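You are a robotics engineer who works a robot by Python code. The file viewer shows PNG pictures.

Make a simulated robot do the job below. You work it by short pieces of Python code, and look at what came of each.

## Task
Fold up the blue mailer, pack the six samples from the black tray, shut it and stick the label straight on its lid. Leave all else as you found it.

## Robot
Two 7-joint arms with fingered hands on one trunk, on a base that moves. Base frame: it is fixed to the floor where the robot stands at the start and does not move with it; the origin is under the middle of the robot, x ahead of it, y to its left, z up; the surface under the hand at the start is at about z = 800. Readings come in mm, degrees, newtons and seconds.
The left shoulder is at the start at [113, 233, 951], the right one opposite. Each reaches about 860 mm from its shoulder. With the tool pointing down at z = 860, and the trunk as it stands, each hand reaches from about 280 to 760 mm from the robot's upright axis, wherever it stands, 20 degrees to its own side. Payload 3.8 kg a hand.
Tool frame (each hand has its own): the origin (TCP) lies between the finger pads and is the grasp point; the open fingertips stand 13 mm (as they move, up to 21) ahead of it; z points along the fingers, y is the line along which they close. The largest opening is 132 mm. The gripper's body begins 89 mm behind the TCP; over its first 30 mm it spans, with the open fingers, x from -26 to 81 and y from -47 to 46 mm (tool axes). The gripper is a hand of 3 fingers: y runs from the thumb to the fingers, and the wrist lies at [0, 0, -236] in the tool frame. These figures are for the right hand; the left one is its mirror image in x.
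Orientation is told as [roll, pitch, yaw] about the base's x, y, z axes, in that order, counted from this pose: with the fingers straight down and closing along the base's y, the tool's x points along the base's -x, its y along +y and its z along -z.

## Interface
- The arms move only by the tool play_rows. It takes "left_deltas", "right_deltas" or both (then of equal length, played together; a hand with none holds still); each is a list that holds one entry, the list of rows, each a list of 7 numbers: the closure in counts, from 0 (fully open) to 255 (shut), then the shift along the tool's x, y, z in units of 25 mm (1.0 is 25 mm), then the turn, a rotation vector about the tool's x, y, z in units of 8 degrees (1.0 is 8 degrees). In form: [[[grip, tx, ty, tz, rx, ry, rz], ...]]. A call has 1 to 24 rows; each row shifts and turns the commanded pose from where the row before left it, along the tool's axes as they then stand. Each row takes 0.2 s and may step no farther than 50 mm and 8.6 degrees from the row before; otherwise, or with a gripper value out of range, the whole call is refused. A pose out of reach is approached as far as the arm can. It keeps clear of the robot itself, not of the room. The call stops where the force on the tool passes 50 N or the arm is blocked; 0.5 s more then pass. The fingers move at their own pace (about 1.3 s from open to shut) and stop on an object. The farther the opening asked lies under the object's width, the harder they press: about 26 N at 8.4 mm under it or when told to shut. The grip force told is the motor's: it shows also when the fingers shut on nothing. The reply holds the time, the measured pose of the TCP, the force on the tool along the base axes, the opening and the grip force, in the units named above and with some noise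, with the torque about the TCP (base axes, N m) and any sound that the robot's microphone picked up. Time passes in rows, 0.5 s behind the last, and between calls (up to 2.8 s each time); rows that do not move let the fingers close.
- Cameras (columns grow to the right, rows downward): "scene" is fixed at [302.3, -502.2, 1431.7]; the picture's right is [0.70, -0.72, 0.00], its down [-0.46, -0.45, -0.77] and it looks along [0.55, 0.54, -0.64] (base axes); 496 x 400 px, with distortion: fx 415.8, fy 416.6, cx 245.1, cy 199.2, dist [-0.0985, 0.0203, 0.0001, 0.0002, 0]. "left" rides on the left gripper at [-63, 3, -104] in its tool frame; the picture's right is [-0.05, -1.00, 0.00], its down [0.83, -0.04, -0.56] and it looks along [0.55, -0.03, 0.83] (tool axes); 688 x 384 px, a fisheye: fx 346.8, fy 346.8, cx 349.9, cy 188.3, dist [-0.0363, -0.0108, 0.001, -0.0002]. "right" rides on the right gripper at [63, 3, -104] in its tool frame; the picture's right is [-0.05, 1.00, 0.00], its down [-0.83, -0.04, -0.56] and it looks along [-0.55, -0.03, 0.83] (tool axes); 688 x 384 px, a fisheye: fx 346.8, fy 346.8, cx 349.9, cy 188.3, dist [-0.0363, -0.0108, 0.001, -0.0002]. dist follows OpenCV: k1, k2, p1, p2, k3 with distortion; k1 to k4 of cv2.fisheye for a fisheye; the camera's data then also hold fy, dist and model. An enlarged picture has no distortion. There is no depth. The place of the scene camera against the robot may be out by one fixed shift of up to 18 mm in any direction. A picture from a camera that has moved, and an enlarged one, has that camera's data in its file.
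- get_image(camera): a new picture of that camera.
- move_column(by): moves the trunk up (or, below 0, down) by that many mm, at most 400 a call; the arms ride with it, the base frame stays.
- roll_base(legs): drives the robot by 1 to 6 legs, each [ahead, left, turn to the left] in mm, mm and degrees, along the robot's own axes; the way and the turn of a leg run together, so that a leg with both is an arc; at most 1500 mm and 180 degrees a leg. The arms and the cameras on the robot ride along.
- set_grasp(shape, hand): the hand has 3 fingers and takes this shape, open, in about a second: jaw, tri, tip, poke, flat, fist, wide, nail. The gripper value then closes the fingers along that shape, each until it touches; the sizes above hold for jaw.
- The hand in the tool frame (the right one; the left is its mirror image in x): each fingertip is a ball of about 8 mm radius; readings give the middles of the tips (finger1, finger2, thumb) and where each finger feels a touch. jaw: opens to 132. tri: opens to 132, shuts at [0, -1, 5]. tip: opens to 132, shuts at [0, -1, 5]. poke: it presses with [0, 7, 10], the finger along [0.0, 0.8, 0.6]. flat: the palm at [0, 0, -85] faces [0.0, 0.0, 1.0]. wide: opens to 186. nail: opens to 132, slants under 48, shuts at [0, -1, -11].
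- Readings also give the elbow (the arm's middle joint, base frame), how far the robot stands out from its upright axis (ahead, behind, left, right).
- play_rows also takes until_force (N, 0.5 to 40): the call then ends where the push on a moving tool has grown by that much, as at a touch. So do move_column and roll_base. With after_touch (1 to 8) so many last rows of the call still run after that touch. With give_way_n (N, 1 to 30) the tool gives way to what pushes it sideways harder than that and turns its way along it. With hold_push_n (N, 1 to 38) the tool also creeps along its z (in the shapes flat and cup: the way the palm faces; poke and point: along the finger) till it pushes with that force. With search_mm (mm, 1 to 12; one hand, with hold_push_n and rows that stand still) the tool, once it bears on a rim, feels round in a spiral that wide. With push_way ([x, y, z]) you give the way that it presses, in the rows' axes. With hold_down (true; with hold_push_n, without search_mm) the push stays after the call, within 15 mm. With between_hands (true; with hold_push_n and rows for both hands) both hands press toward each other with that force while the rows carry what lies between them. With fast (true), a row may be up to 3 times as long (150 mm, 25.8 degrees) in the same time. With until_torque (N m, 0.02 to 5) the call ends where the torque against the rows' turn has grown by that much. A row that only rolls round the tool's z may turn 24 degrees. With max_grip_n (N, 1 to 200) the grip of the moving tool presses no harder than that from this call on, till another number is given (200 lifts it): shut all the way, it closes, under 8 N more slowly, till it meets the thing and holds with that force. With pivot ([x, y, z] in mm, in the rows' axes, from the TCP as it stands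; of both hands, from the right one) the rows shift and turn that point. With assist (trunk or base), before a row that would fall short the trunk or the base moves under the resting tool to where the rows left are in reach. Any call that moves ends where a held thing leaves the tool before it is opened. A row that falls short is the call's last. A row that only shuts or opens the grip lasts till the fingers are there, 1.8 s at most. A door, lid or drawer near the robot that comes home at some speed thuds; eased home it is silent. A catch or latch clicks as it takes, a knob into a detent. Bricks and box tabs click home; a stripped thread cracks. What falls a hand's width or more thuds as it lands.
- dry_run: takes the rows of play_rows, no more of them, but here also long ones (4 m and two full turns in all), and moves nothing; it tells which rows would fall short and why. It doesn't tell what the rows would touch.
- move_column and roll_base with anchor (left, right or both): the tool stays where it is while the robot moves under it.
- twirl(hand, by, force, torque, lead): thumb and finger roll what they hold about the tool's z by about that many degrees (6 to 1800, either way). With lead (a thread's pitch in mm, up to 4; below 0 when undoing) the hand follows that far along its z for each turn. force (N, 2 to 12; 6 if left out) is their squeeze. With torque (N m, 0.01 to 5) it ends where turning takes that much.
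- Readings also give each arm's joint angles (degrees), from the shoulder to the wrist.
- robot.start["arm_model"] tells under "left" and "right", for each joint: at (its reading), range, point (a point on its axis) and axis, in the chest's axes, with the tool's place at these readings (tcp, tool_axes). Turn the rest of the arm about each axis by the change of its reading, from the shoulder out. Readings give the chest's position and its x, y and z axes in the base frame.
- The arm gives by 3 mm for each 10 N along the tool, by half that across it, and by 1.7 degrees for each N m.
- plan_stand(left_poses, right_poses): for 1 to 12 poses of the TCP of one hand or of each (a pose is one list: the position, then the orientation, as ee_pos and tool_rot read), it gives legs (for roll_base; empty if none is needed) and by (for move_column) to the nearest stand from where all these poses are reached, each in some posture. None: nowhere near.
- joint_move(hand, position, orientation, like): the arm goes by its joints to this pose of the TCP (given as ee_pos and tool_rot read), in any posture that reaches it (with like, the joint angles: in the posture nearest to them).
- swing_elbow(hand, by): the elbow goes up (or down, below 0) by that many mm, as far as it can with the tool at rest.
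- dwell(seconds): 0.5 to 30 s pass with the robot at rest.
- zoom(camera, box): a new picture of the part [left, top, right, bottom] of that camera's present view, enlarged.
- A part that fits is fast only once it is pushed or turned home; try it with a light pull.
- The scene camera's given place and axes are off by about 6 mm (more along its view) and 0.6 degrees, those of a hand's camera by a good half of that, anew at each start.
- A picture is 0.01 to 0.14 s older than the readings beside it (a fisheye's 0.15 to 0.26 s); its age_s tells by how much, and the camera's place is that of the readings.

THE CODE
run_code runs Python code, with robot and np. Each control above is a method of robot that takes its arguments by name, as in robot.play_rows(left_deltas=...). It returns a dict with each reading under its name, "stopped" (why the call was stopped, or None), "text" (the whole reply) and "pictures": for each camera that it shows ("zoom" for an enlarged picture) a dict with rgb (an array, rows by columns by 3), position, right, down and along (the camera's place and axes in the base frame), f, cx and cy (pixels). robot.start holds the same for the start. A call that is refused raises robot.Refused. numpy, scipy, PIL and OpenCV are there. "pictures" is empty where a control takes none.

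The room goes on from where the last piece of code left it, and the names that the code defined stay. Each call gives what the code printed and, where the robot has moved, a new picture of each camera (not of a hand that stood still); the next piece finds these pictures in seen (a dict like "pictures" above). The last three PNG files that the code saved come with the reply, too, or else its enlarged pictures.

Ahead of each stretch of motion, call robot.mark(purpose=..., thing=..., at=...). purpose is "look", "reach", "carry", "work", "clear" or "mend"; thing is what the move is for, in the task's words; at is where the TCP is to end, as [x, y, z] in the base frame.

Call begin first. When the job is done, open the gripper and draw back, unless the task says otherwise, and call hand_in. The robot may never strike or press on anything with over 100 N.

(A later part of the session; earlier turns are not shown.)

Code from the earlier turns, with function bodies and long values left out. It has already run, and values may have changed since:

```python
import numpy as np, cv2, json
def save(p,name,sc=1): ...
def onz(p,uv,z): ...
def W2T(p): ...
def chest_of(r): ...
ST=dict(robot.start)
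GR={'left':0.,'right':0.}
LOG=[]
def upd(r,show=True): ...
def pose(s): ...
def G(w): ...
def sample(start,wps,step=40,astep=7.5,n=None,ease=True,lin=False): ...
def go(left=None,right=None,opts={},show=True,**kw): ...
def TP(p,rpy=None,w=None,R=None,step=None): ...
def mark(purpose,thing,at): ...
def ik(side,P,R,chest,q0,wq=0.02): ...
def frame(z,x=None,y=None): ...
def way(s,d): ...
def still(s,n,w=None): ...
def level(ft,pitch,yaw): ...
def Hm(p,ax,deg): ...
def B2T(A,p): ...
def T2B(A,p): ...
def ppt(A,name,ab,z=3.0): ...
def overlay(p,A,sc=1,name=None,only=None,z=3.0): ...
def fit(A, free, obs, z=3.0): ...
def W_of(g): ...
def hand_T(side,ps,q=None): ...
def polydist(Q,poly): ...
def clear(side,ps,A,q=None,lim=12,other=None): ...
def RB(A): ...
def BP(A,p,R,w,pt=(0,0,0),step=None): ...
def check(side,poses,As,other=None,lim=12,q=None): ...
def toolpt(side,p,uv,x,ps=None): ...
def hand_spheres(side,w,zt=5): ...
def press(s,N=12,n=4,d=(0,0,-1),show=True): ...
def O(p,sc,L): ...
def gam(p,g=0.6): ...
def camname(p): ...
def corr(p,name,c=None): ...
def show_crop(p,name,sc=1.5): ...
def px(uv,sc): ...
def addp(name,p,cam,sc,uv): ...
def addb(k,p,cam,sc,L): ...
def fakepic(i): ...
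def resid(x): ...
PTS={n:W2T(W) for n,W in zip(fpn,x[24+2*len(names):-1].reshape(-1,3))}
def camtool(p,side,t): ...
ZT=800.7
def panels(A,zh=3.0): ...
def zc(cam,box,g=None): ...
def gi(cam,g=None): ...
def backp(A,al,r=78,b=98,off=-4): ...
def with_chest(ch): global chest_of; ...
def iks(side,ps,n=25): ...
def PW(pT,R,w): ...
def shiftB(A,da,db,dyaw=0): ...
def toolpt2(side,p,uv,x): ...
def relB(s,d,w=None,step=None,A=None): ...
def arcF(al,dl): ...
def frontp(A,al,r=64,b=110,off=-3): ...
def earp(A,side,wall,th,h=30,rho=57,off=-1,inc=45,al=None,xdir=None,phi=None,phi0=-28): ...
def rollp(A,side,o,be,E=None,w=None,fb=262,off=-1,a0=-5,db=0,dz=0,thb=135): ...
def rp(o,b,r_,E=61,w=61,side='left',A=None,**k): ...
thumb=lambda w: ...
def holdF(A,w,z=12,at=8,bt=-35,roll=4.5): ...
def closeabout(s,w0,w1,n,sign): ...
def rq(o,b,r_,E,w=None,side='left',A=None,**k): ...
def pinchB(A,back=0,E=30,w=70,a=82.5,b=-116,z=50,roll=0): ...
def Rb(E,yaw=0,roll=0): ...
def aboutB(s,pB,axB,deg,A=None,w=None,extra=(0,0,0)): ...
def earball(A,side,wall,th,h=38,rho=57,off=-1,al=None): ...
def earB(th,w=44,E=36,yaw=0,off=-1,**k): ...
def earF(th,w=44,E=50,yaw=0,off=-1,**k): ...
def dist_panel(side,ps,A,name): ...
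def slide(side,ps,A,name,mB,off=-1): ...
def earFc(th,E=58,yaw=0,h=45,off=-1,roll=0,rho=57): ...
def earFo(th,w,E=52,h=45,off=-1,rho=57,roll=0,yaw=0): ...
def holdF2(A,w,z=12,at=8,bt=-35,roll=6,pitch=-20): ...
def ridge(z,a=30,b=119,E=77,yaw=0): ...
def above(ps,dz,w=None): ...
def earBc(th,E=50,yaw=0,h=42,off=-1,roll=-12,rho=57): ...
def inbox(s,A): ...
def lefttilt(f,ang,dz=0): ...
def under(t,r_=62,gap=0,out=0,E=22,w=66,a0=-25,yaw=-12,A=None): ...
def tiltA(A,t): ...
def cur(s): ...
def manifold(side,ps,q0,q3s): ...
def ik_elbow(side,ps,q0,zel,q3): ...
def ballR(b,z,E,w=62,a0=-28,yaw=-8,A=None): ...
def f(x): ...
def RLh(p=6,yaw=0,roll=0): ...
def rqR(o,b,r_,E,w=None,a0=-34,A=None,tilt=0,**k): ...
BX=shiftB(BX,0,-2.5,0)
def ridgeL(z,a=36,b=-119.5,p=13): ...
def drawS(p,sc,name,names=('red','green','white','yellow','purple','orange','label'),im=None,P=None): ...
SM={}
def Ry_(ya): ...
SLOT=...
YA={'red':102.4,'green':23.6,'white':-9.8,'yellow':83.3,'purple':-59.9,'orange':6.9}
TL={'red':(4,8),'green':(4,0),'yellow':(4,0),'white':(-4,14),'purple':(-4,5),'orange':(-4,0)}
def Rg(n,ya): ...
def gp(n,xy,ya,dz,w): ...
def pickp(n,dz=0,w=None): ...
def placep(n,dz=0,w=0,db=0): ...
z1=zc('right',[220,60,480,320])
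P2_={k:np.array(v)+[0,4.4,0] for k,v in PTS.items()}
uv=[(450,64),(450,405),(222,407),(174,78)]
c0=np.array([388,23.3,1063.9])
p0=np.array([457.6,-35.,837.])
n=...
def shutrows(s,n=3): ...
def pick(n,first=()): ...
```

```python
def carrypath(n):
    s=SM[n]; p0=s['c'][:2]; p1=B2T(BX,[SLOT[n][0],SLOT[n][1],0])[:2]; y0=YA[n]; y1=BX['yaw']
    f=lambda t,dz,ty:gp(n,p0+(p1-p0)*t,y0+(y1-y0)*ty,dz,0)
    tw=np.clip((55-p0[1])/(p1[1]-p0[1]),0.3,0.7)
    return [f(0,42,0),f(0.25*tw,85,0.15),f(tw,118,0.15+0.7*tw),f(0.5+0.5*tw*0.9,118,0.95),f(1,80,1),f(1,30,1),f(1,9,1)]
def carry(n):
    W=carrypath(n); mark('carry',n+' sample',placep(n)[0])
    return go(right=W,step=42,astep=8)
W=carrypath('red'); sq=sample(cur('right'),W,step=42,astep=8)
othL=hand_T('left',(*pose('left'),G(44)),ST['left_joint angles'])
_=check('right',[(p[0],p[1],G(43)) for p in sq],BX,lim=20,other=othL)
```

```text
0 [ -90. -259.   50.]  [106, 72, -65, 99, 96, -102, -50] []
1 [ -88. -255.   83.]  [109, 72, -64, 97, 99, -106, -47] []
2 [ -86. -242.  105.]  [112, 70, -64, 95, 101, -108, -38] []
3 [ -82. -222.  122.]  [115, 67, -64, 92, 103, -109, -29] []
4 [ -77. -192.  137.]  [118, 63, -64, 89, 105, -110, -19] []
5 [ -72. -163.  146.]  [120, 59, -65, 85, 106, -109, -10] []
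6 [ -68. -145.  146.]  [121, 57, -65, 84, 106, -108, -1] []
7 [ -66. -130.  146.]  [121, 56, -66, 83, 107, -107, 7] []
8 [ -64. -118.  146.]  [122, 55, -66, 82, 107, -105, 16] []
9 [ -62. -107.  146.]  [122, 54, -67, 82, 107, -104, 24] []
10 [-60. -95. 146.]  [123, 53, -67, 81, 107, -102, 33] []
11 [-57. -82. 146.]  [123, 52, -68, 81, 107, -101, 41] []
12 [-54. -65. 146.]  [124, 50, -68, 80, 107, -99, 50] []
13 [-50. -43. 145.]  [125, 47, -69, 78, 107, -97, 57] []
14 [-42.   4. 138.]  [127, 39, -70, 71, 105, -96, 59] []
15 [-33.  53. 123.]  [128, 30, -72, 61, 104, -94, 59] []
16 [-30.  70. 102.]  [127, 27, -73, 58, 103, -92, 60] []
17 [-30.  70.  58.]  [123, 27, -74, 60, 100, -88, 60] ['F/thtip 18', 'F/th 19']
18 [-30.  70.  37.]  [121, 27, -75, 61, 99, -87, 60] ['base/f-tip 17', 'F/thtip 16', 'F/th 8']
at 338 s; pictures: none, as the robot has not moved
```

```python
carry('red')
pr=gi('right'); overlay(pr,BX,2,'ov.png')
def setdown(n):
    r=go(right=[placep(n,-4)],step=4,ease=False,opts=dict(until_force=2.5))
    print('   TCP z rel. to pick',round(pose('right')[0][2]-placep(n)[0][2],1)); return r
setdown('red')
```

```text
t 342.3 stopped: None
  > right_touch: [[11.5, 22.4, 5.2], [-12.0, 22.1, 5.9], [0.4, -23.2, 3.2]]
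  > right joints allow a turn about the tool's z of: [110.0, -230.0]
  L T [ 376.1  403.5 1015.3] rpyT [-18.    3.6 102.8] F_T [-0.3  0.4  0.4] w 44.6 gf 0.1 q [125, 79, -53, 127, 104, -104, -87]
  R T [514.9 293.5 836.9] rpyT [ -3.9   8.2 -89.9] F_T [ 1.4 -0.3  0.1] w 40.7 gf 9.8 q [124, 27, -80, 61, 104, -84, 60]
t 343.6 stopped: None
  > right_touch: [[11.2, 21.7, 6.0], [-11.8, 22.2, 5.8], [-0.1, -22.6, 3.0]]
  > right joints allow a turn about the tool's z of: [110.0, -230.0]
  L T [ 376.1  403.5 1015.6] rpyT [-18.    3.6 102.8] F_T [-0.8  0.7 -0.7] w 44.6 gf 0.0 q [125, 79, -53, 127, 104, -104, -87]
  R T [519.2 292.1 824.5] rpyT [ -3.7   7.6 -89.9] F_T [-0.7  0.7 -0.3] w 40.7 gf 10.0 q [123, 27, -80, 61, 103, -83, 60]
   TCP z rel. to pick -4.0
at 344 s; pictures: scene, right, ov.png
```

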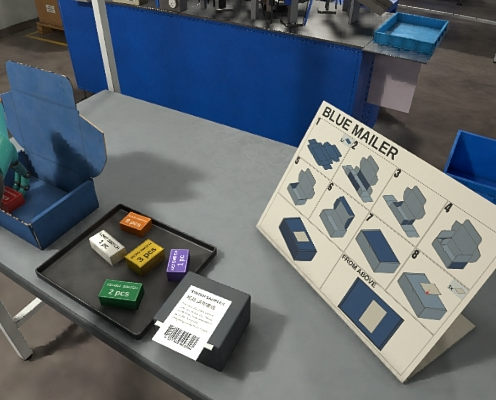

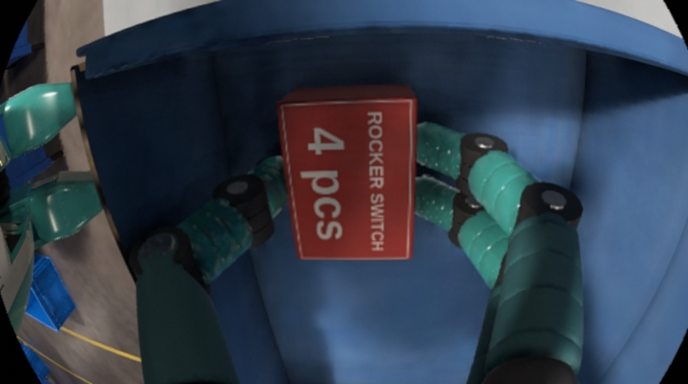

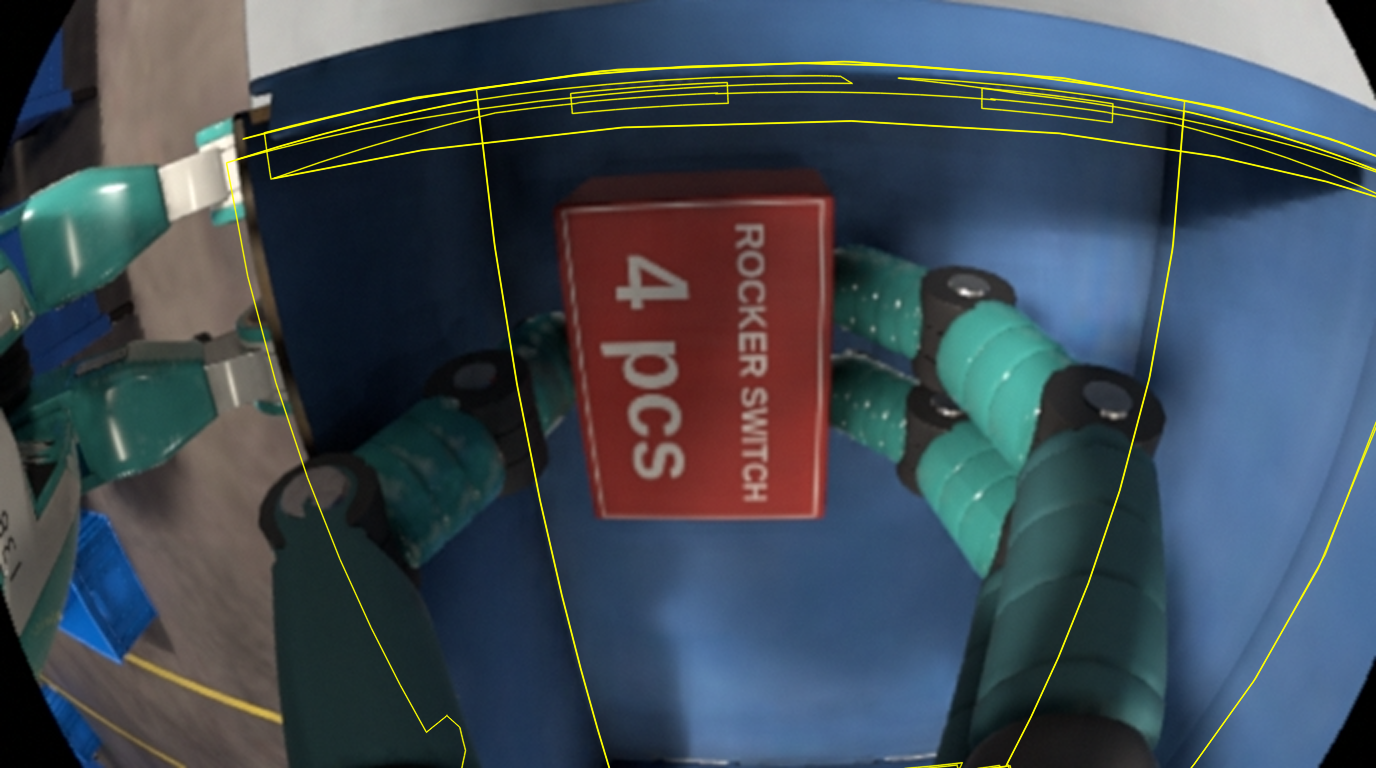

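```python
dn=np.array(way('right',(0,0,-1)))
r=upd(robot.play_rows(right_deltas=[[[255]+(dn*2/25).tolist()+[0,0,0]]*4],until_force=2.5))
```

```text
t 344.7 stopped: stopped in row 3 (right hand): the force on the tool changed by as much as was asked; the commanded pose now lies on the row's line, as far along as the tool got
  > right_touch: [[10.7, 21.9, 5.4], [-11.5, 21.5, 6.6], [0.4, -23.0, 2.5]]
  > right joints allow a turn about the tool's z of: [110.0, -230.0]
  > stopped in row 3 (right hand): the force on the tool changed by as much as was asked; the commanded pose now lies on the row's line, as far along as the tool got
  L T [ 376.   403.5 1015.6] rpyT [-18.    3.6 102.8] F_T [-0.5  0.4 -0.5] w 44.6 gf 0.0 q [125, 79, -53, 127, 104, -104, -87]
  R T [518.6 293.8 824.4] rpyT [ -3.6   7.6 -89.9] F_T [ 0.1 -0.1 -0.6] w 41.1 gf 9.8 q [123, 27, -80, 61, 103, -83, 60]
at 345 s; pictures: scene
```

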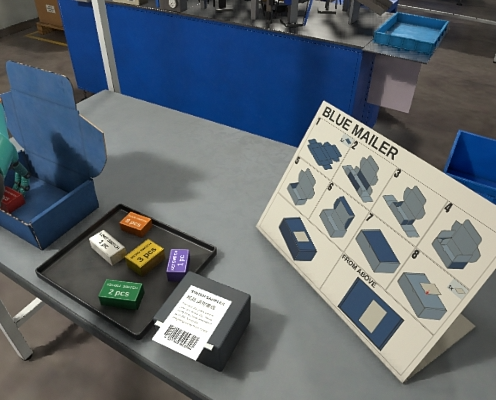

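```python
def release(n):
    w=SM[n]['W']+7; mark('clear',n+' sample',placep(n,90)[0])
    upd(robot.play_rows(right_deltas=[[[G(w),0,0,0,0,0,0]]]),False); GR['right']=G(w)
    print('   opened to',ST['right_gripper_width'],ST.get('right_touch') if 'right_touch' in LOG[-1] else '')
def backpath(n,m):
    w=SM[n]['W']+7; w2=SM[m]['W']+16; p1=B2T(BX,[SLOT[n][0],SLOT[n][1],0])[:2]; p0=SM[m]['c'][:2]; y1=BX['yaw']; y0=YA[m]
    tw=np.clip((55-p1[1])/(p0[1]-p1[1]),0.3,0.75)
    return [placep(n,35,w),placep(n,80,w),gp(m,p1+(p0-p1)*tw*0.5,y1+(y0-y1)*0.15,104,w2),gp(m,p1+(p0-p1)*tw,y1+(y0-y1)*0.6,100,w2),gp(m,p0+(p1-p0)*0.05,y0,62,w2),pickp(m,30)]
release('red'); pick('green',backpath('red','green'))
```

```text
opened to 48.5 [None, None, [-0.2, -66.6, -45.0]]
t 351.1 stopped: None
  > left_mean force: [-0.12, 0.1, -0.09]
  > right_mean force: [0.04, -0.22, 0.22]
  > right_touch: [[12.3, 20.2, 4.9], [-10.5, 20.8, 6.0], [-0.3, -19.7, 2.8]]
  > right joints allow a turn about the tool's z of: [160.0, -180.0]
  L T [ 376.1  403.5 1015.6] rpyT [-18.1   3.7 102.8] F_T [-0.4  0.4  0.3] w 44.6 gf 0.0 q [125, 79, -53, 127, 104, -104, -87]
  R T [ 459.4 -129.5  824.5] rpyT [ -3.9   0.4 -66.8] F_T [-0.6  0.6 -0.1] w 36.4 gf 9.7 q [109, 87, -80, 99, 100, -86, 14]
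   expected w 38.5 tips y [ 26.   25.2 -25.7]
at 351 s; pictures: scene, right
```

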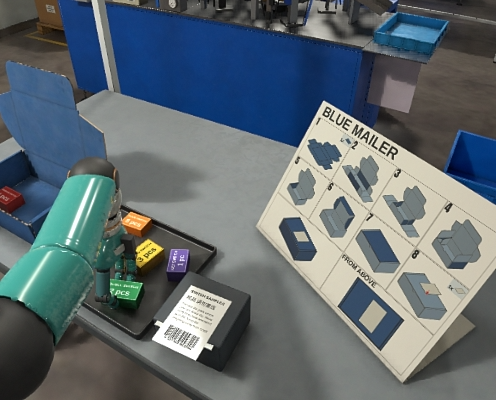

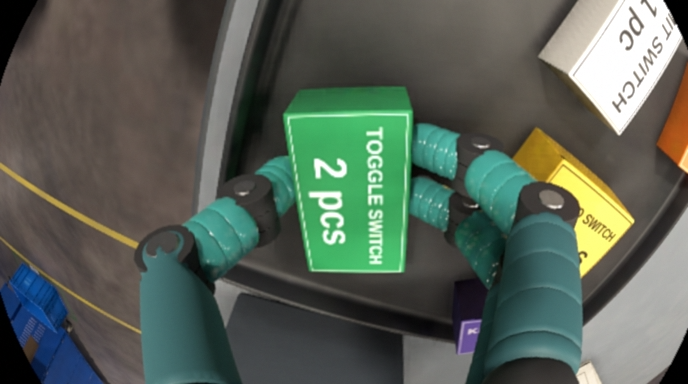

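```python
W=carrypath('green'); mark('carry','green sample',placep('green')[0])
go(right=W[:5],step=42,astep=8)
pr=gi('right'); overlay(pr,BX,2,'ov.png')
z1=zc('scene',[0,130,120,260]); overlay(z1,BX,1,'z1.png',only=['base','F','B','oR','oL'])
```

```text
t 354.1 stopped: None
  > right_touch: [[11.8, 20.1, 5.5], [-10.2, 19.6, 5.6], [0.4, -19.9, 2.8]]
  > right joints allow a turn about the tool's z of: [130.0, -230.0]
  L T [ 376.   403.3 1015.7] rpyT [-18.1   3.7 102.8] F_T [0.2 0.3 0.2] w 44.6 gf 0.1 q [125, 79, -53, 127, 104, -104, -87]
  R T [515.4 224.  906.2] rpyT [ -4.1  -0.2 -89.6] F_T [-0.8 -1.1 -0.3] w 36.6 gf 10.2 q [129, 34, -79, 65, 105, -96, 59]
at 354 s; pictures: scene, right, ov.png, z1.png
```

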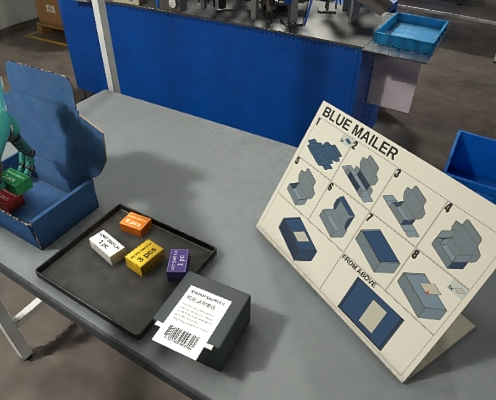

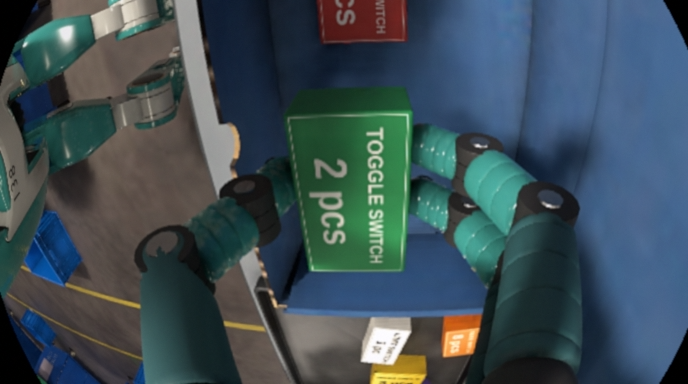

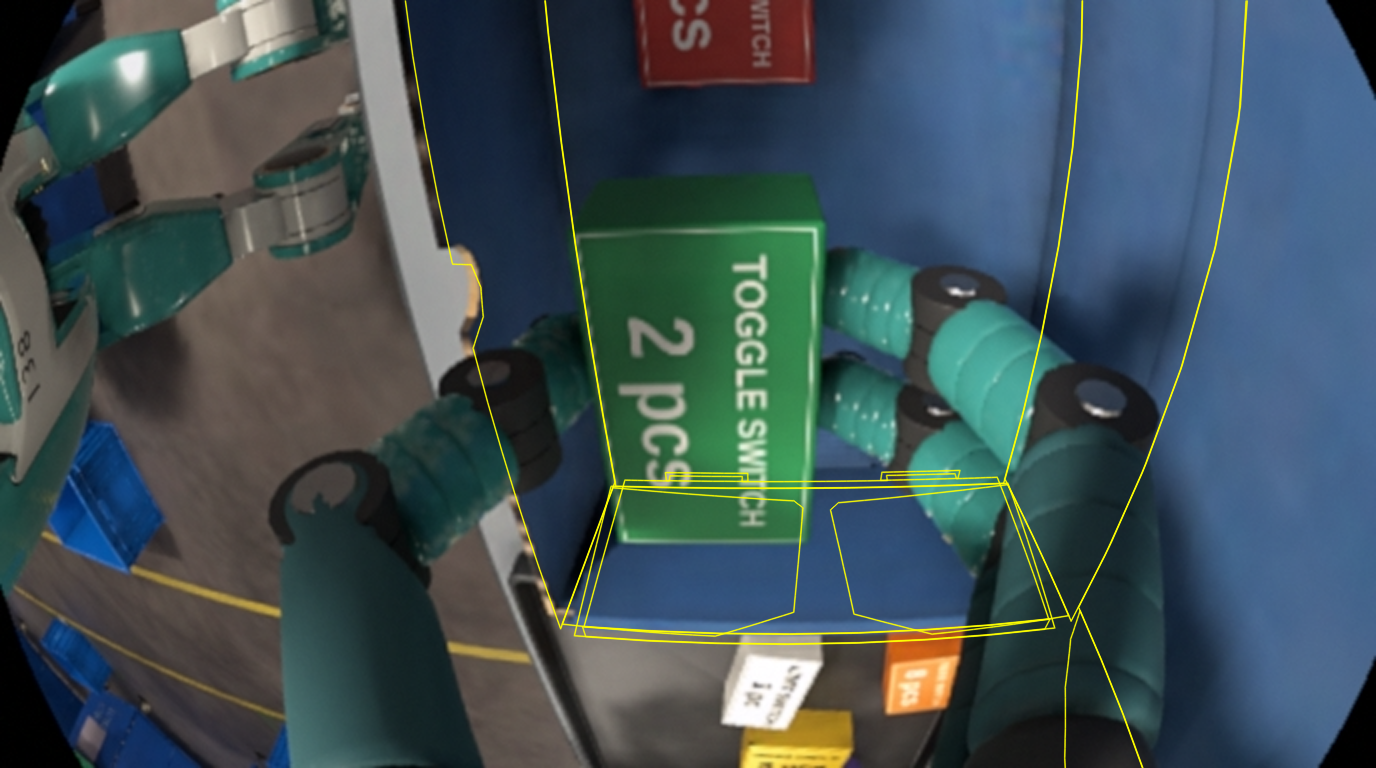

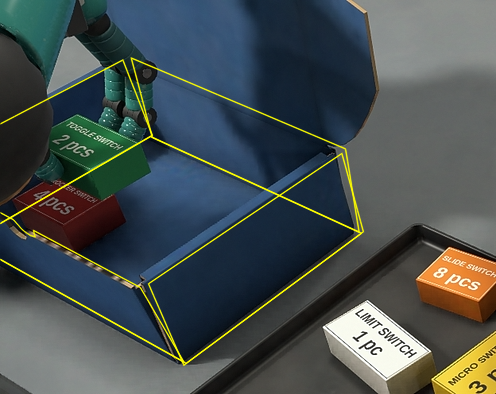

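```python
p=gi('scene'); save(p,'s.png',2)
pr=gi('right'); save(pr,'r.png',1.6)
z=zc('scene',[0,60,220,280]); save(z,'z.png',1)
print(pose('right'), W2T(pose('right')[0]))
```

```text
(array([448.9, 338.1, 906.2]), array([[-0.24022658,  0.96829216, -0.06856734],
       [ 0.97071057,  0.23937098, -0.02055545],
       [-0.00349065, -0.07149701, -0.99743471]])) [515.42473479 223.96464625 906.2       ]
at 354 s; pictures: s.png, r.png, z.png
```

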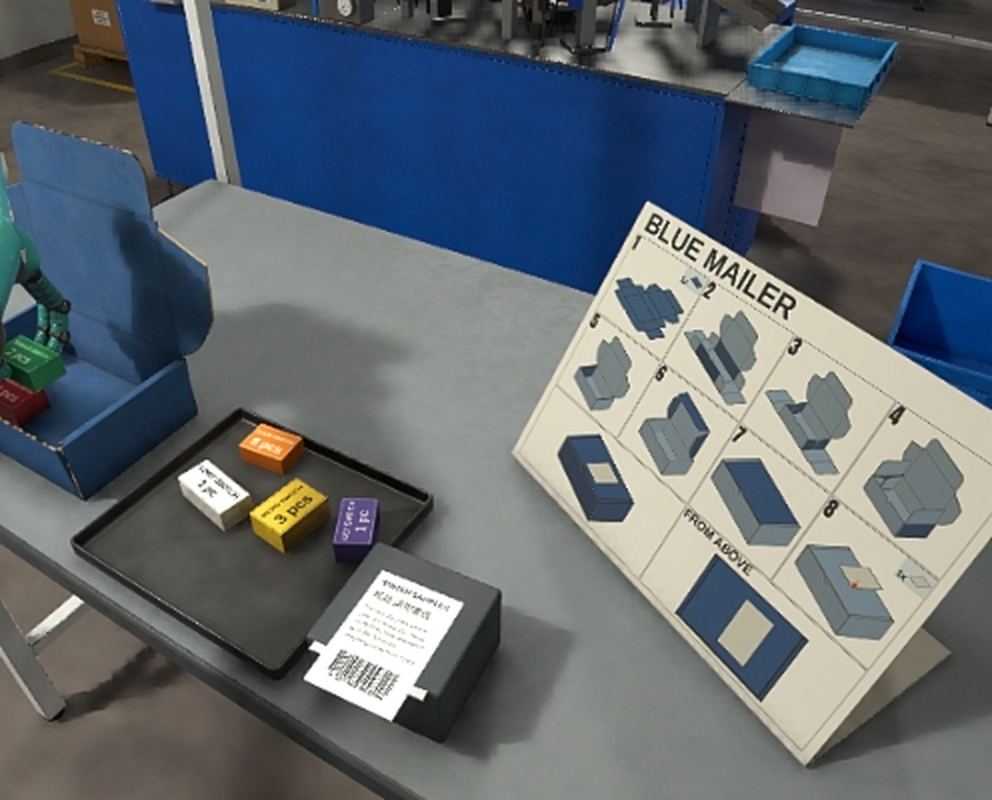

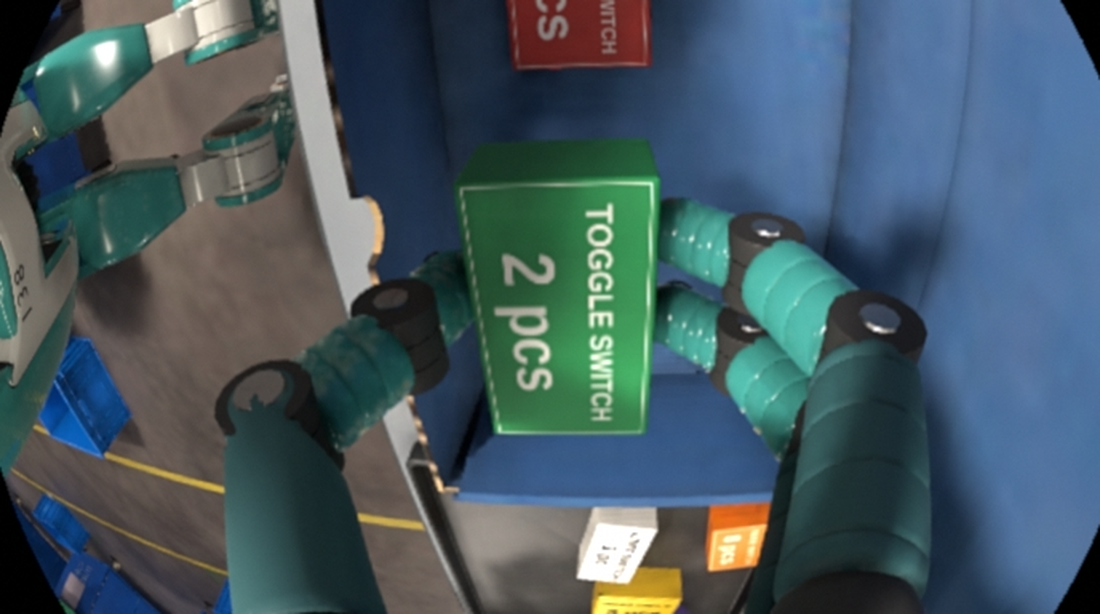

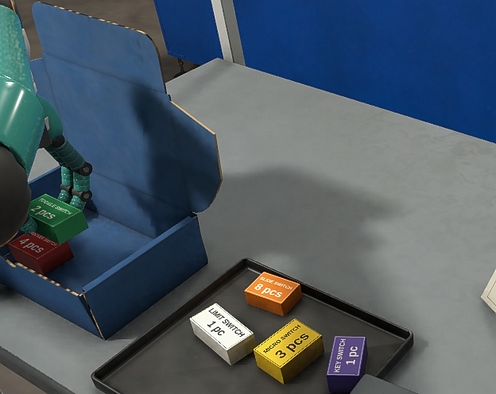

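```python
for nm,uv,z in (('red',[(512,68),(650,66)],ZT+3+27),('green',[(457,185),(659,178),(493,433),(647,433)],906.2-5+10.5+2)):
    for q in uv:
        W=onz(pr,np.array(q)/1.6,z); W=np.array(W).reshape(-1)[:3]
        print(nm,T2B(BX,W2T(W)).round(1))
```

```text
red [-49.8  38.1  30. ]
red [-6.  37.4 30. ]
green [-47.8  30.8 113. ]
green [-10.5  31.2 113. ]
green [-49.5 -36.3 113. ]
green [-10.5 -35.4 113. ]
at 354 s; pictures: none, as the robot has not moved
```

```python
SLOT['green']=(-27.5,1.0)
mark('carry','green sample',placep('green',-4)[0])
go(right=[placep('green',30),placep('green',5)],step=30,show=False)
r=go(right=[placep('green',-8)],step=4,ease=False,opts=dict(until_force=2.5))
print('   TCP z rel. to pick',round(pose('right')[0][2]-placep('green')[0][2],1))
```

```text
t 356.7 stopped: stopped in row 3 (right hand): the force on the tool changed by as much as was asked; the commanded pose now lies on the row's line, as far along as the tool got
  > right_touch: [[11.3, 20.3, 5.4], [-11.5, 19.5, 5.6], [-0.1, -20.5, 2.5]]
  > right joints allow a turn about the tool's z of: [110.0, -230.0]
  > stopped in row 3 (right hand): the force on the tool changed by as much as was asked; the commanded pose now lies on the row's line, as far along as the tool got
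  L T [ 376.   403.5 1015.6] rpyT [-18.1   3.7 102.8] F_T [-0.2 -0.7  0.4] w 44.6 gf 0.0 q [124, 79, -53, 127, 104, -104, -87]
  R T [519.4 224.2 821.2] rpyT [ -4.   -0.2 -90.2] F_T [0.1 0.2 0. ] w 36.6 gf 10.2 q [122, 33, -82, 66, 100, -89, 60]
   TCP z rel. to pick -4.9
at 357 s; pictures: scene, right
```

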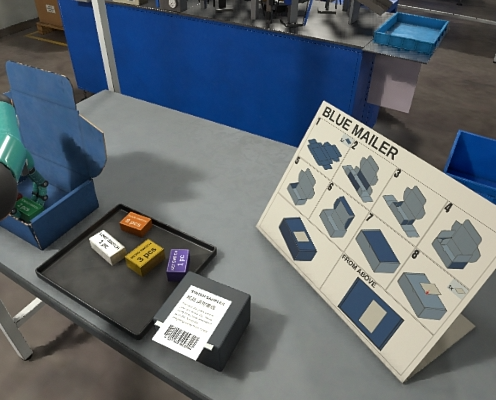

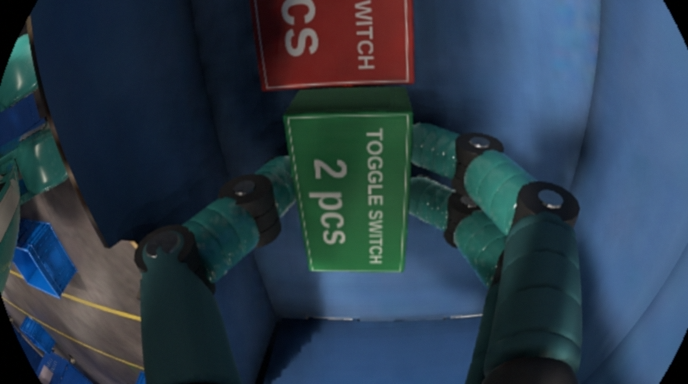

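```python
YP={'red':0,'green':0,'yellow':0,'white':90,'purple':90,'orange':90}
YA.update(purple=120.05)
SLOT.update(white=(36,65),purple=(36,-65),orange=(36,0),yellow=(-27,-69))
TL.update(white=(-10,-6),purple=(10,-4),orange=(-3,-4),yellow=(9,0))
def placep(n,dz=0,w=0,db=0): return gp(n,B2T(BX,[SLOT[n][0],SLOT[n][1]+db,0])[:2],YP[n],dz,w)
def carrypath(n):
    s=SM[n]; p0=s['c'][:2]; p1=B2T(BX,[SLOT[n][0],SLOT[n][1],0])[:2]; y0=YA[n]; y1=YP[n]
    f=lambda t,dz,ty:gp(n,p0+(p1-p0)*t,y0+(y1-y0)*ty,dz,0)
    tw=np.clip((55-p0[1])/(p1[1]-p0[1]),0.3,0.7)
    return [f(0,42,0),f(0.25*tw,85,0.2),f(tw,112,0.2+0.7*tw),f(0.5+0.5*tw*0.9,112,0.95),f(1,80,1),f(1,30,1),f(1,5,1)]
def backpath(n,m):
    w=SM[n]['W']+7; w2=SM[m]['W']+16; p1=B2T(BX,[SLOT[n][0],SLOT[n][1],0])[:2]; p0=SM[m]['c'][:2]; y1=YP[n]; y0=YA[m]
    tw=np.clip((55-p1[1])/(p0[1]-p1[1]),0.3,0.75)
    return [placep(n,35,w),placep(n,80,w),gp(m,p1+(p0-p1)*tw*0.5,y1+(y0-y1)*0.15,104,w2),gp(m,p1+(p0-p1)*tw,y1+(y0-y1)*0.6,100,w2),gp(m,p0+(p1-p0)*0.05,y0,62,w2),pickp(m,30)]
def withw(W,w): return [(p[0],p[1],G(w)) for p in W]
q=ST['right_joint angles']
for n,m in (('green','white'),('white','yellow'),('yellow','purple'),('purple','orange')):
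    print('---',m)
    W=backpath(n,m)+[pickp(m)]+withw(carrypath(m),SM[m]['W'])+[placep(m,-5,SM[m]['W']+7)]
    q=check('right',W,BX,lim=20,q=q)
```

```text
--- white
0 [-27.   1.  60.]  [125, 34, -81, 66, 103, -92, 60] ['F/thtip 19']
1 [-27.   1. 105.]  [129, 34, -79, 64, 105, -96, 59] []
2 [-25. -82. 131.]  [131, 50, -81, 87, 95, -94, 67] []
3 [ -22. -166.  127.]  [129, 61, -81, 93, 95, -94, 65] []
4 [ -19. -233.   89.]  [124, 70, -83, 96, 92, -89, 63] []
5 [ -18. -245.   57.]  [121, 71, -84, 97, 90, -86, 63] []
6 [ -18. -245.   27.]  [118, 70, -86, 98, 87, -83, 64] ['table/thtip 8']
7 [ -18. -245.   69.]  [122, 71, -84, 97, 90, -87, 63] []
8 [ -14. -222.  112.]  [125, 70, -81, 96, 93, -88, 43] []
9 [  -2. -153.  139.]  [128, 62, -78, 90, 96, -89, 25] []
10 [ 16. -49. 139.]  [126, 48, -73, 74, 99, -88, -30] []
11 [ 35.  64. 107.]  [128, 26, -75, 51, 98, -85, -37] []
12 [35. 64. 57.]  [124, 26, -77, 54, 96, -81, -36] ['sL/f+ 20', 'iL/f+tip 17', 'iL/f+ 19']
13 [35. 64. 32.]  [122, 26, -77, 54, 94, -79, -36] ['base/thtip 12', 'eBL/f- 15', 'oL/f+ 16', 'sL/f+ 9', 'iL/f+tip 17', 'iL/f+ 8', 'table/thtip 15']
14 [35. 64. 22.]  [121, 26, -78, 54, 94, -78, -36] ['base/thtip 1', 'eBL/f-tip 20', 'eBL/f- 11', 'oL/f+ 14', 'sL/f- 6', 'iL/f+tip 13', 'iL/f+ 5', 'table/thtip 4']
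--- yellow
0 [35. 64. 62.]  [124, 26, -76, 53, 96, -81, -36] ['eBL/f-tip 20', 'sL/f-tip 17', 'sL/f+ 18', 'iL/f+tip 13', 'iL/f+ 17']
1 [ 35.  64. 107.]  [128, 26, -75, 51, 98, -85, -37] []
2 [ 26. -50. 131.]  [132, 30, -81, 49, 97, -103, -42] []
3 [  16. -166.  127.]  [128, 50, -81, 68, 97, -102, -40] []
4 [   4. -307.   89.]  [122, 68, -83, 77, 95, -97, -48] []
5 [   2. -327.   57.]  [118, 70, -84, 79, 94, -93, -49] []
6 [   2. -327.   27.]  [115, 70, -84, 79, 93, -90, -48] ['table/f+tip 8']
7 [   2. -327.   69.]  [119, 70, -83, 78, 94, -95, -49] []
8 [  -2. -287.  112.]  [124, 66, -83, 75, 98, -101, -30] []
9 [ -15. -167.  139.]  [130, 53, -83, 69, 107, -104, 15] []
10 [ -20. -126.  139.]  [131, 49, -84, 67, 112, -102, 43] []
11 [-26. -69. 107.]  [130, 43, -85, 66, 112, -97, 52] []
12 [-26. -69.  57.]  [126, 43, -86, 69, 110, -92, 53] []
13 [-26. -69.  32.]  [124, 42, -87, 69, 108, -90, 53] ['base/f+tip 12', 'F/thtip 19', 'F/th 16', 'table/f+tip 15']
14 [-26. -69.  22.]  [123, 42, -87, 69, 108, -89, 53] ['base/f+tip 1', 'F/thtip 15', 'F/th 12', 'table/f+tip 4']
--- purple
0 [-26. -69.  62.]  [126, 43, -86, 69, 110, -93, 53] ['F/thtip 18']
1 [-26. -69. 107.]  [130, 43, -85, 66, 112, -97, 52] []
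2 [ -19. -117.  131.]  [132, 45, -86, 66, 108, -104, 32] []
3 [ -13. -166.  127.]  [131, 54, -85, 79, 99, -100, -19] []
4 [  17. -378.   89.]  [121, 80, -85, 82, 93, -85, -90] []
5 [  19. -395.   57.]  [117, 80, -86, 81, 93, -81, -92] []
6 [  19. -395.   27.]  [115, 80, -87, 82, 92, -77, -91] ['table/f+tip 7']
7 [  19. -395.   69.]  [119, 80, -86, 81, 93, -82, -92] []
8 [  22. -337.  112.]  [125, 75, -85, 81, 94, -90, -80] []
9 [  30. -166.  139.]  [132, 52, -86, 71, 97, -97, -52] []
10 [  33. -127.  139.]  [133, 45, -86, 64, 98, -98, -43] []
11 [ 36. -64. 107.]  [132, 34, -87, 56, 97, -96, -40] []
12 [ 36. -64.  57.]  [128, 34, -88, 59, 95, -92, -38] ['iR/thtip 18', 'iR/th 20']
13 [ 36. -64.  32.]  [125, 34, -89, 60, 94, -90, -37] ['base/f+tip 11', 'eBR/th 15', 'oR/th 17', 'sR/th 9', 'iR/thtip 18', 'iR/th 9', 'table/f+tip 14']
14 [ 36. -64.  22.]  [125, 33, -89, 60, 94, -89, -37] ['base/f+tip 0', 'eBR/th 12', 'oR/th 14', 'sR/th 7', 'iR/thtip 14', 'iR/th 5', 'table/f+tip 3']
--- orange
0 [ 36. -64.  62.]  [128, 34, -88, 59, 95, -92, -38] ['sR/thtip 18', 'sR/th 20', 'iR/thtip 14', 'iR/th 18']
1 [ 36. -64. 107.]  [132, 34, -87, 56, 97, -96, -40] []
2 [  43. -116.  127.]  [129, 48, -82, 65, 102, -91, -32] []
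3 [  51. -167.  123.]  [129, 52, -85, 65, 101, -91, 1] ['lid/f+ 16', 'wR/f-tip -1', 'wR/f- -4']
4 [  62. -238.   85.]  [126, 57, -88, 63, 100, -89, 26] []
5 [  64. -247.   53.]  [123, 57, -89, 64, 99, -85, 26] []
6 [  64. -247.   23.]  [120, 57, -90, 65, 98, -82, 27] ['wR/cam 19', 'table/thtip 8']
7 [  64. -247.   65.]  [124, 57, -89, 64, 99, -86, 26] []
8 [  62. -227.  108.]  [127, 57, -87, 63, 100, -90, 11] ['wR/f+ 4']
9 [  55. -167.  135.]  [130, 52, -85, 63, 101, -92, -3] ['lid/f+ 18', 'wR/f-tip 3', 'wR/f- -3']
10 [ 46. -88. 135.]  [130, 44, -81, 61, 102, -92, -40] []
11 [ 36.  -0. 103.]  [130, 32, -82, 55, 101, -89, -39] []
12 [36. -0. 53.]  [125, 32, -83, 57, 99, -84, -38] []
13 [36. -0. 28.]  [123, 32, -84, 58, 98, -82, -37] ['base/thtip 10', 'table/thtip 13']
14 [36. -0. 18.]  [123, 31, -84, 58, 97, -81, -37] ['base/thtip 0', 'table/thtip 3']
at 357 s; pictures: none, as the robot has not moved
```

```python
SLOT.update(white=(36,62.5),purple=(36,-62.5)); TL.update(white=(-12,-6),purple=(12,-4))
release('green')
W=backpath('green','white')
mark('reach','white sample',pickp('white')[0])
r=go(right=W,step=40)
```

```text
opened to 44.5 
t 360.5 stopped: None
  > right joints allow a turn about the tool's z of: [100.0, -230.0]
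  L T [ 376.   403.6 1015.7] rpyT [-18.1   3.7 102.8] F_T [ 0.5  0.1 -0.1] w 44.6 gf 0.0 q [124, 79, -53, 127, 104, -103, -87]
  R T [528.5 -24.4 857.7] rpyT [ 12.   -5.6 -99.7] F_T [ 0.8 -0.2  0.4] w 51.5 gf 0.0 q [120, 72, -84, 100, 88, -85, 64]
at 361 s; pictures: scene, right
```

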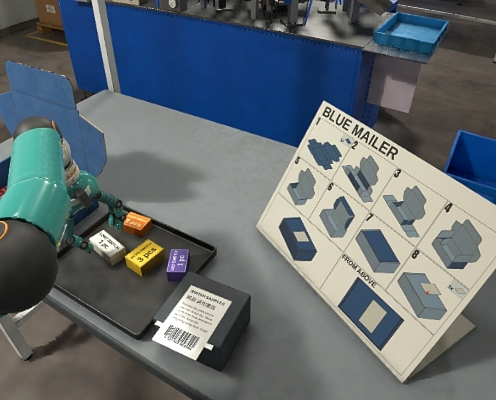

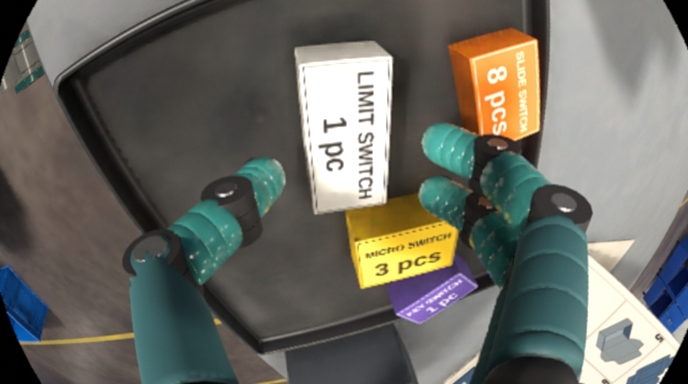

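```python
pr=gi('right')
for q in [(298,63),(392,56),(386,203),(314,213)]:
    print(W2T(onz(pr,np.array(q,float),SM['white']['c'][2])).round(1))
print(SM['white'])
```

```text
[523.3  14.8 833.5]
[557.7   7.8 833.5]
[544.1 -64.1 833.5]
[509.6 -56.6 833.5]
{'c': array([529.99520654, -23.80981507, 833.48516805]), 'W': np.float64(36.45773016653663), 'L': np.float64(73.32715857601559), 'ya': np.float64(170.1808427807117)}
at 361 s; pictures: none, as the robot has not moved
```

```python
SM['white']['c'][:2]=[532.3,-24.0]
pick('white')
```

```text
t 362.7 stopped: None
  > left_mean force: [-0.07, -0.13, -0.02]
  > right_mean force: [-0.07, -0.06, 0.21]
  > right_touch: [[11.8, 18.1, 4.0], [-10.7, 17.9, 3.6], [-0.1, -18.7, 4.9]]
  > right joints allow a turn about the tool's z of: [100.0, -230.0]
  L T [ 376.1  403.5 1015.6] rpyT [-18.1   3.7 102.8] F_T [-0.7 -0.2  0. ] w 44.6 gf 0.0 q [124, 79, -53, 127, 104, -103, -87]
  R T [532.9 -24.4 827.6] rpyT [ 12.   -6.1 -99.7] F_T [0.8 0.1 0.2] w 33.3 gf 9.4 q [118, 70, -87, 99, 85, -81, 65]
   expected w 36.5 tips y [ 24.3  24.2 -24.9]
at 363 s; pictures: scene, right
```

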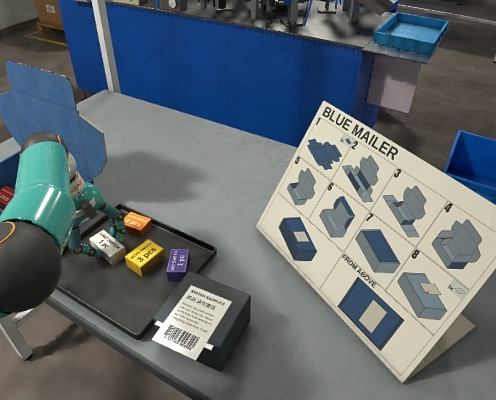

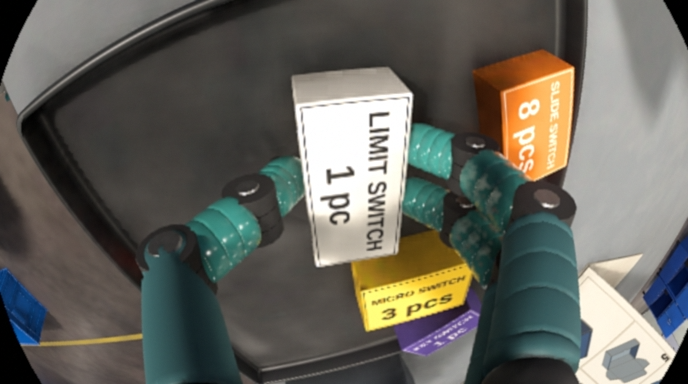

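```python
W=carrypath('white'); mark('carry','white sample',placep('white')[0])
r=go(right=W[:-1],step=42,astep=8)
```

```text
t 367.2 stopped: None
  > right_touch: [[12.3, 18.6, 3.5], [-11.1, 18.1, 4.5], [0.1, -19.4, 5.1]]
  > right joints allow a turn about the tool's z of: [210.0, -130.0]
  L T [ 376.   403.6 1015.5] rpyT [-18.1   3.7 102.8] F_T [ 0.1 -0.5 -0.3] w 44.6 gf 0.1 q [124, 79, -53, 127, 104, -103, -87]
  R T [583.2 284.9 856.7] rpyT [11.9 -6.1 -0.4] F_T [ 0.7 -0.3 -0.6] w 33.2 gf 10.1 q [123, 28, -77, 55, 96, -78, -36]
at 367 s; pictures: scene, right
```

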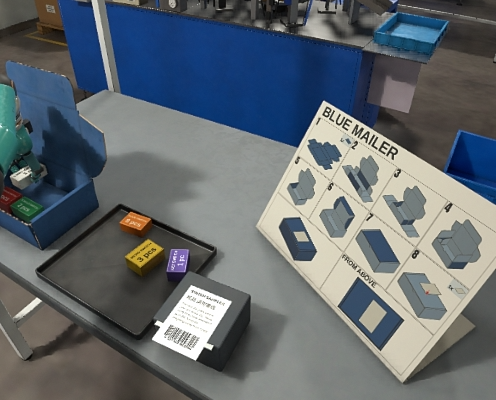

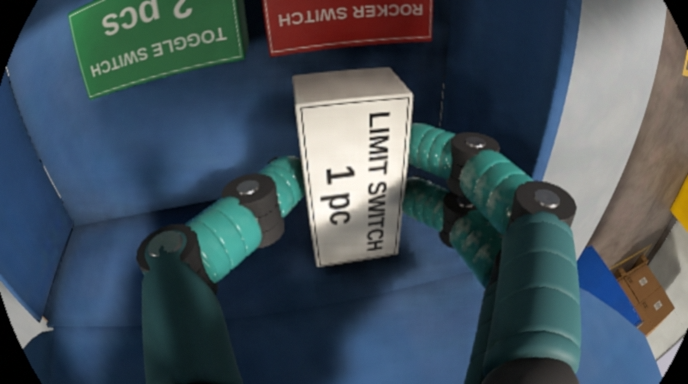

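```python
pr=gi('right')
for nm,qs,z in (('floor',[(75,226),(160,212),(443,90),(441,125)],ZT+3),('red',[(270,54),(430,40)],ZT+3+29),('green',[(90,97),(243,57)],ZT+3+26),('white',[(296,107),(412,94),(397,255),(316,265)],SM['white']['c'][2]+30)):
    for q in qs: print(nm,T2B(BX,W2T(onz(pr,np.array(q,float),z))).round(1))
```

```text
floor [  75.3 -107.8    3. ]
floor [ 76.8 -36.9   3. ]
floor [ 29.  127.5   3. ]
floor [ 50.2 128.3   3. ]
red [-7.9 45.5 32. ]
red [ -7.1 105.4  32. ]
green [ -9.1 -32.1  29. ]
green [-7.8 35.5 29. ]
white [ 0.1 51.7 62.8]
white [ 0.8 86.2 62.8]
white [74.9 84.4 62.8]
white [70.8 49.4 62.8]
at 367 s; pictures: none, as the robot has not moved
```

```python
SLOT['white']=(33.5,62.5)
mark('carry','white sample',placep('white',-4)[0])
go(right=[placep('white',6)],step=14,show=False)
r=go(right=[placep('white',-8)],step=4,ease=False,opts=dict(until_force=2.5))
print('   TCP z rel. to pick',round(pose('right')[0][2]-placep('white')[0][2],1))
```

```text
t 369.4 stopped: stopped in row 4 (right hand): the force on the tool changed by as much as was asked; the commanded pose now lies on the row's line, as far along as the tool got
  > right_touch: [[12.0, 19.3, 3.5], [-11.0, 18.2, 4.1], [-0.2, -18.5, 5.3]]
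  > right joints allow a turn about the tool's z of: [210.0, -130.0]
  > stopped in row 4 (right hand): the force on the tool changed by as much as was asked; the commanded pose now lies on the row's line, as far along as the tool got
  L T [ 375.9  403.5 1015.6] rpyT [-18.1   3.7 102.8] F_T [-0.4  0.6  0.2] w 44.6 gf 0.1 q [124, 79, -53, 127, 104, -103, -87]
  R T [582.4 283.5 824.4] rpyT [11.9 -6.1  0.1] F_T [-1.4  0.3  0.9] w 33.2 gf 10.2 q [120, 28, -77, 57, 94, -76, -36]
   TCP z rel. to pick -3.5
at 369 s; pictures: scene, right
```

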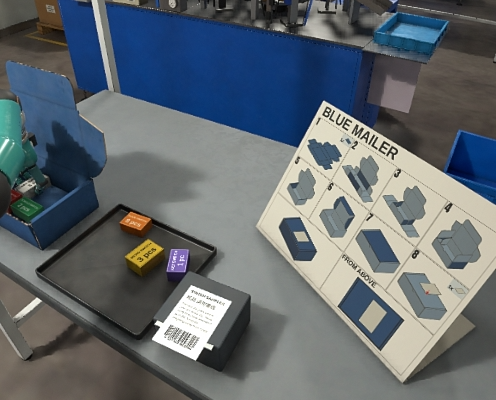

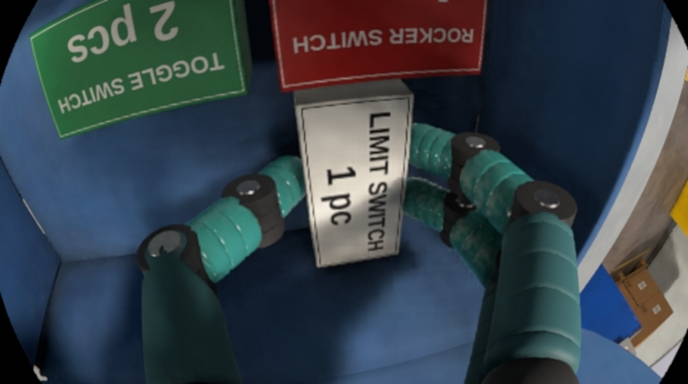

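```python
SM['white']['W']=35.0
release('white')
W=backpath('white','yellow')
W[0]=placep('white',35,42,db=-3); W[1]=placep('white',80,42,db=-8)
mark('reach','yellow sample',pickp('yellow')[0])
r=go(right=W,step=40)
```

```text
opened to 40.6 
t 373.6 stopped: None
  > right joints allow a turn about the tool's z of: [220.0, -120.0]
  L T [ 376.1  403.5 1015.6] rpyT [-18.1   3.7 102.8] F_T [-0.6  0.4 -0.6] w 44.6 gf 0.0 q [124, 79, -53, 127, 104, -103, -87]
  R T [ 550.6 -106.7  857.8] rpyT [-9.2  0.3 -6.7] F_T [-0.4 -0.6  1.1] w 58.9 gf 0.1 q [117, 70, -82, 77, 93, -94, -50]
at 374 s; pictures: scene, right
```

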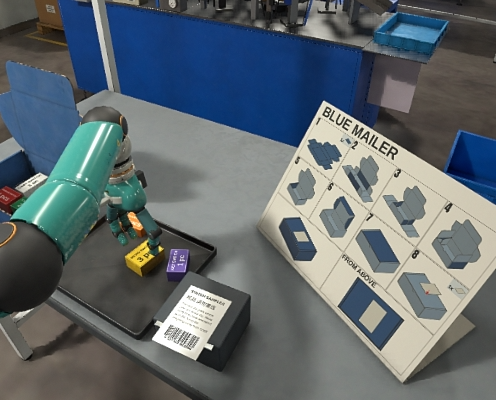

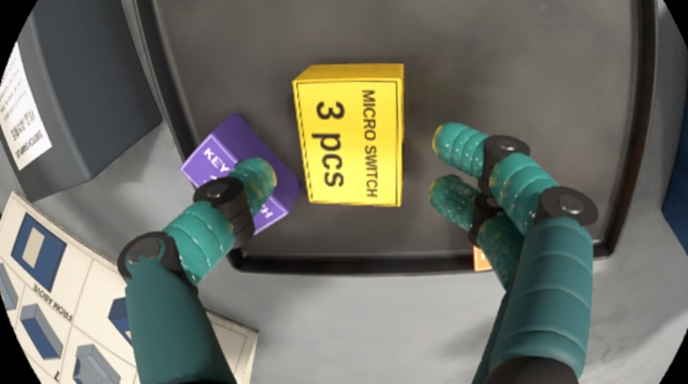

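```python
pr=gi('right')
for nm,qs,z in (('yellow',[(293,84),(404,82),(401,207),(308,203)],SM['yellow']['c'][2]+2),('purple',[(181,169),(212,134),(288,213),(258,232)],SM['purple']['c'][2]+2)):
    P=np.array([W2T(onz(pr,np.array(q,float),z)) for q in qs]); print(nm,P.round(1).tolist(),P.mean(0).round(1),SM[nm]['c'].round(1))
for w in (59,53):
    ps=pickp('yellow',0,w); C,r_,n=hand_T('right',ps)
    s=SM['purple']; ya=np.radians(s['ya']); ey=np.array([np.cos(ya),np.sin(ya),0]); ex=np.array([ey[1],-ey[0],0])
    L=np.c_[(C-s['c'])@ex,(C-s['c'])@ey,C[:,2]-s['c'][2]]
    d=np.linalg.norm(np.c_[np.maximum(abs(L[:,0])-s['L']/2,0),np.maximum(abs(L[:,1])-s['W']/2,0),np.maximum(L[:,2],0)],axis=1)-r_
    print(w,n[d.argmin()],d.min().round(1),C[d.argmin()].round(1))
```

```text
yellow [[518.8, -125.1, 835.5], [523.6, -82.9, 835.5], [579.8, -90.2, 835.5], [575.1, -132.7, 835.5]] [ 549.3 -107.7  835.5] [ 549.4 -105.8  833.5]
purple [[550.5, -198.0, 835.2], [534.6, -170.3, 835.2], [580.6, -144.6, 835.2], [592.5, -165.8, 835.2]] [ 564.6 -169.7  835.2] [ 567.1 -173.1  833.2]
59 thtip 12.3 [ 545.  -142.6  828.8]
53 thtip 14.7 [ 545.4 -139.7  828.4]
at 374 s; pictures: none, as the robot has not moved
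```

```python
SM['yellow']['c'][:2]=[549.4,-107.2]
pick('yellow')
if abs(ST['right_gripper_width']-41)<5:
    SLOT['yellow']=(-28,-68)
    W=carrypath('yellow'); mark('carry','yellow sample',placep('yellow')[0])
    r=go(right=W[:-2]+[placep('yellow',42)],step=42,astep=8)
```

```text
t 375.7 stopped: None
  > left_mean force: [-0.09, -0.19, 0.05]
  > right_mean force: [0.04, 0.08, -0.04]
  > right_touch: [[11.5, 23.1, 5.9], [-11.3, 23.0, 6.2], [-0.7, -23.2, 3.3]]
  > right joints allow a turn about the tool's z of: [220.0, -120.0]
  L T [ 376.   403.5 1015.6] rpyT [-18.1   3.7 102.8] F_T [ 0.5 -0.7  0.6] w 44.6 gf 0.1 q [124, 79, -53, 127, 104, -103, -87]
  R T [ 548.4 -105.9  829.3] rpyT [-8.9 -0.1 -6.7] F_T [-0.2 -0.4 -0.6] w 42.1 gf 9.5 q [114, 70, -82, 80, 92, -90, -48]
   expected w 43.8 tips y [ 28.7  28.6 -28.5]
t 379.3 stopped: None
  > right_touch: [[11.9, 23.1, 6.1], [-10.6, 23.3, 6.4], [0.8, -23.1, 2.6]]
  > right joints allow a turn about the tool's z of: [120.0, -220.0]
  L T [ 376.   403.5 1015.6] rpyT [-18.1   3.7 102.8] F_T [-0.2  0.  -0.5] w 44.6 gf 0.1 q [124, 79, -53, 127, 103, -103, -87]
  R T [520.2 153.6 871.9] rpyT [ -9.2  -0.1 -90. ] F_T [-0.8 -0.4 -0.7] w 42.1 gf 10.0 q [125, 42, -84, 68, 109, -94, 53]
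at 379 s; pictures: scene, right
```

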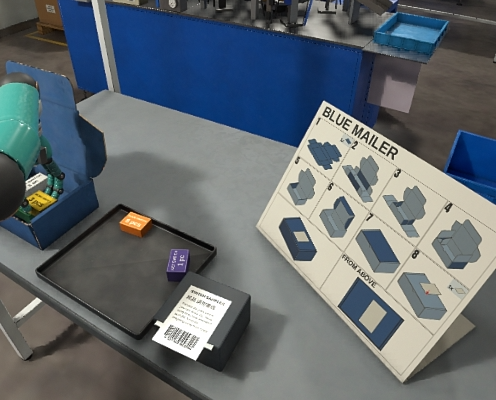

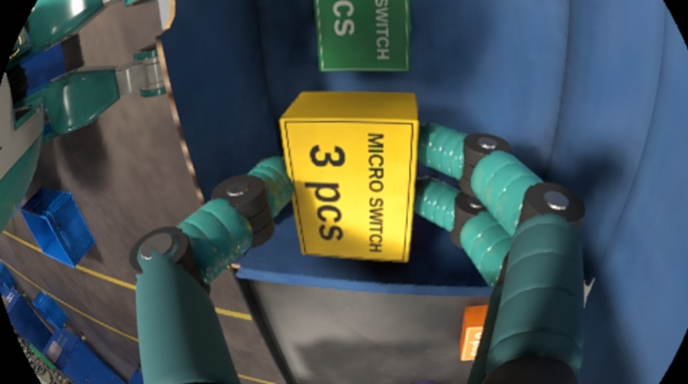

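```python
pr=gi('right')
for nm,qs,z in (('green',[(320,71),(409,70)],ZT+3+27),('yellow',[(279,120),(419,120),(409,263),(300,255)],SM['yellow']['c'][2]+42+1),('ridge',[(238,268),(480,287)],ZT+82)):
    for q in qs: print(nm,T2B(BX,W2T(onz(pr,np.array(q,float),z))).round(1))
```

```text
green [-43.9 -39.1  30. ]
green [ -6.2 -39.   30. ]
yellow [-46.3 -42.6  75.8]
yellow [ -2.8 -42.4  75.8]
yellow [  -3.7 -102.1   75.8]
yellow [ -48.2 -102.2   75.8]
ridge [ -76.6 -108.4   82. ]
ridge [  25.7 -108.2   82. ]
at 379 s; pictures: none, as the robot has not moved
```

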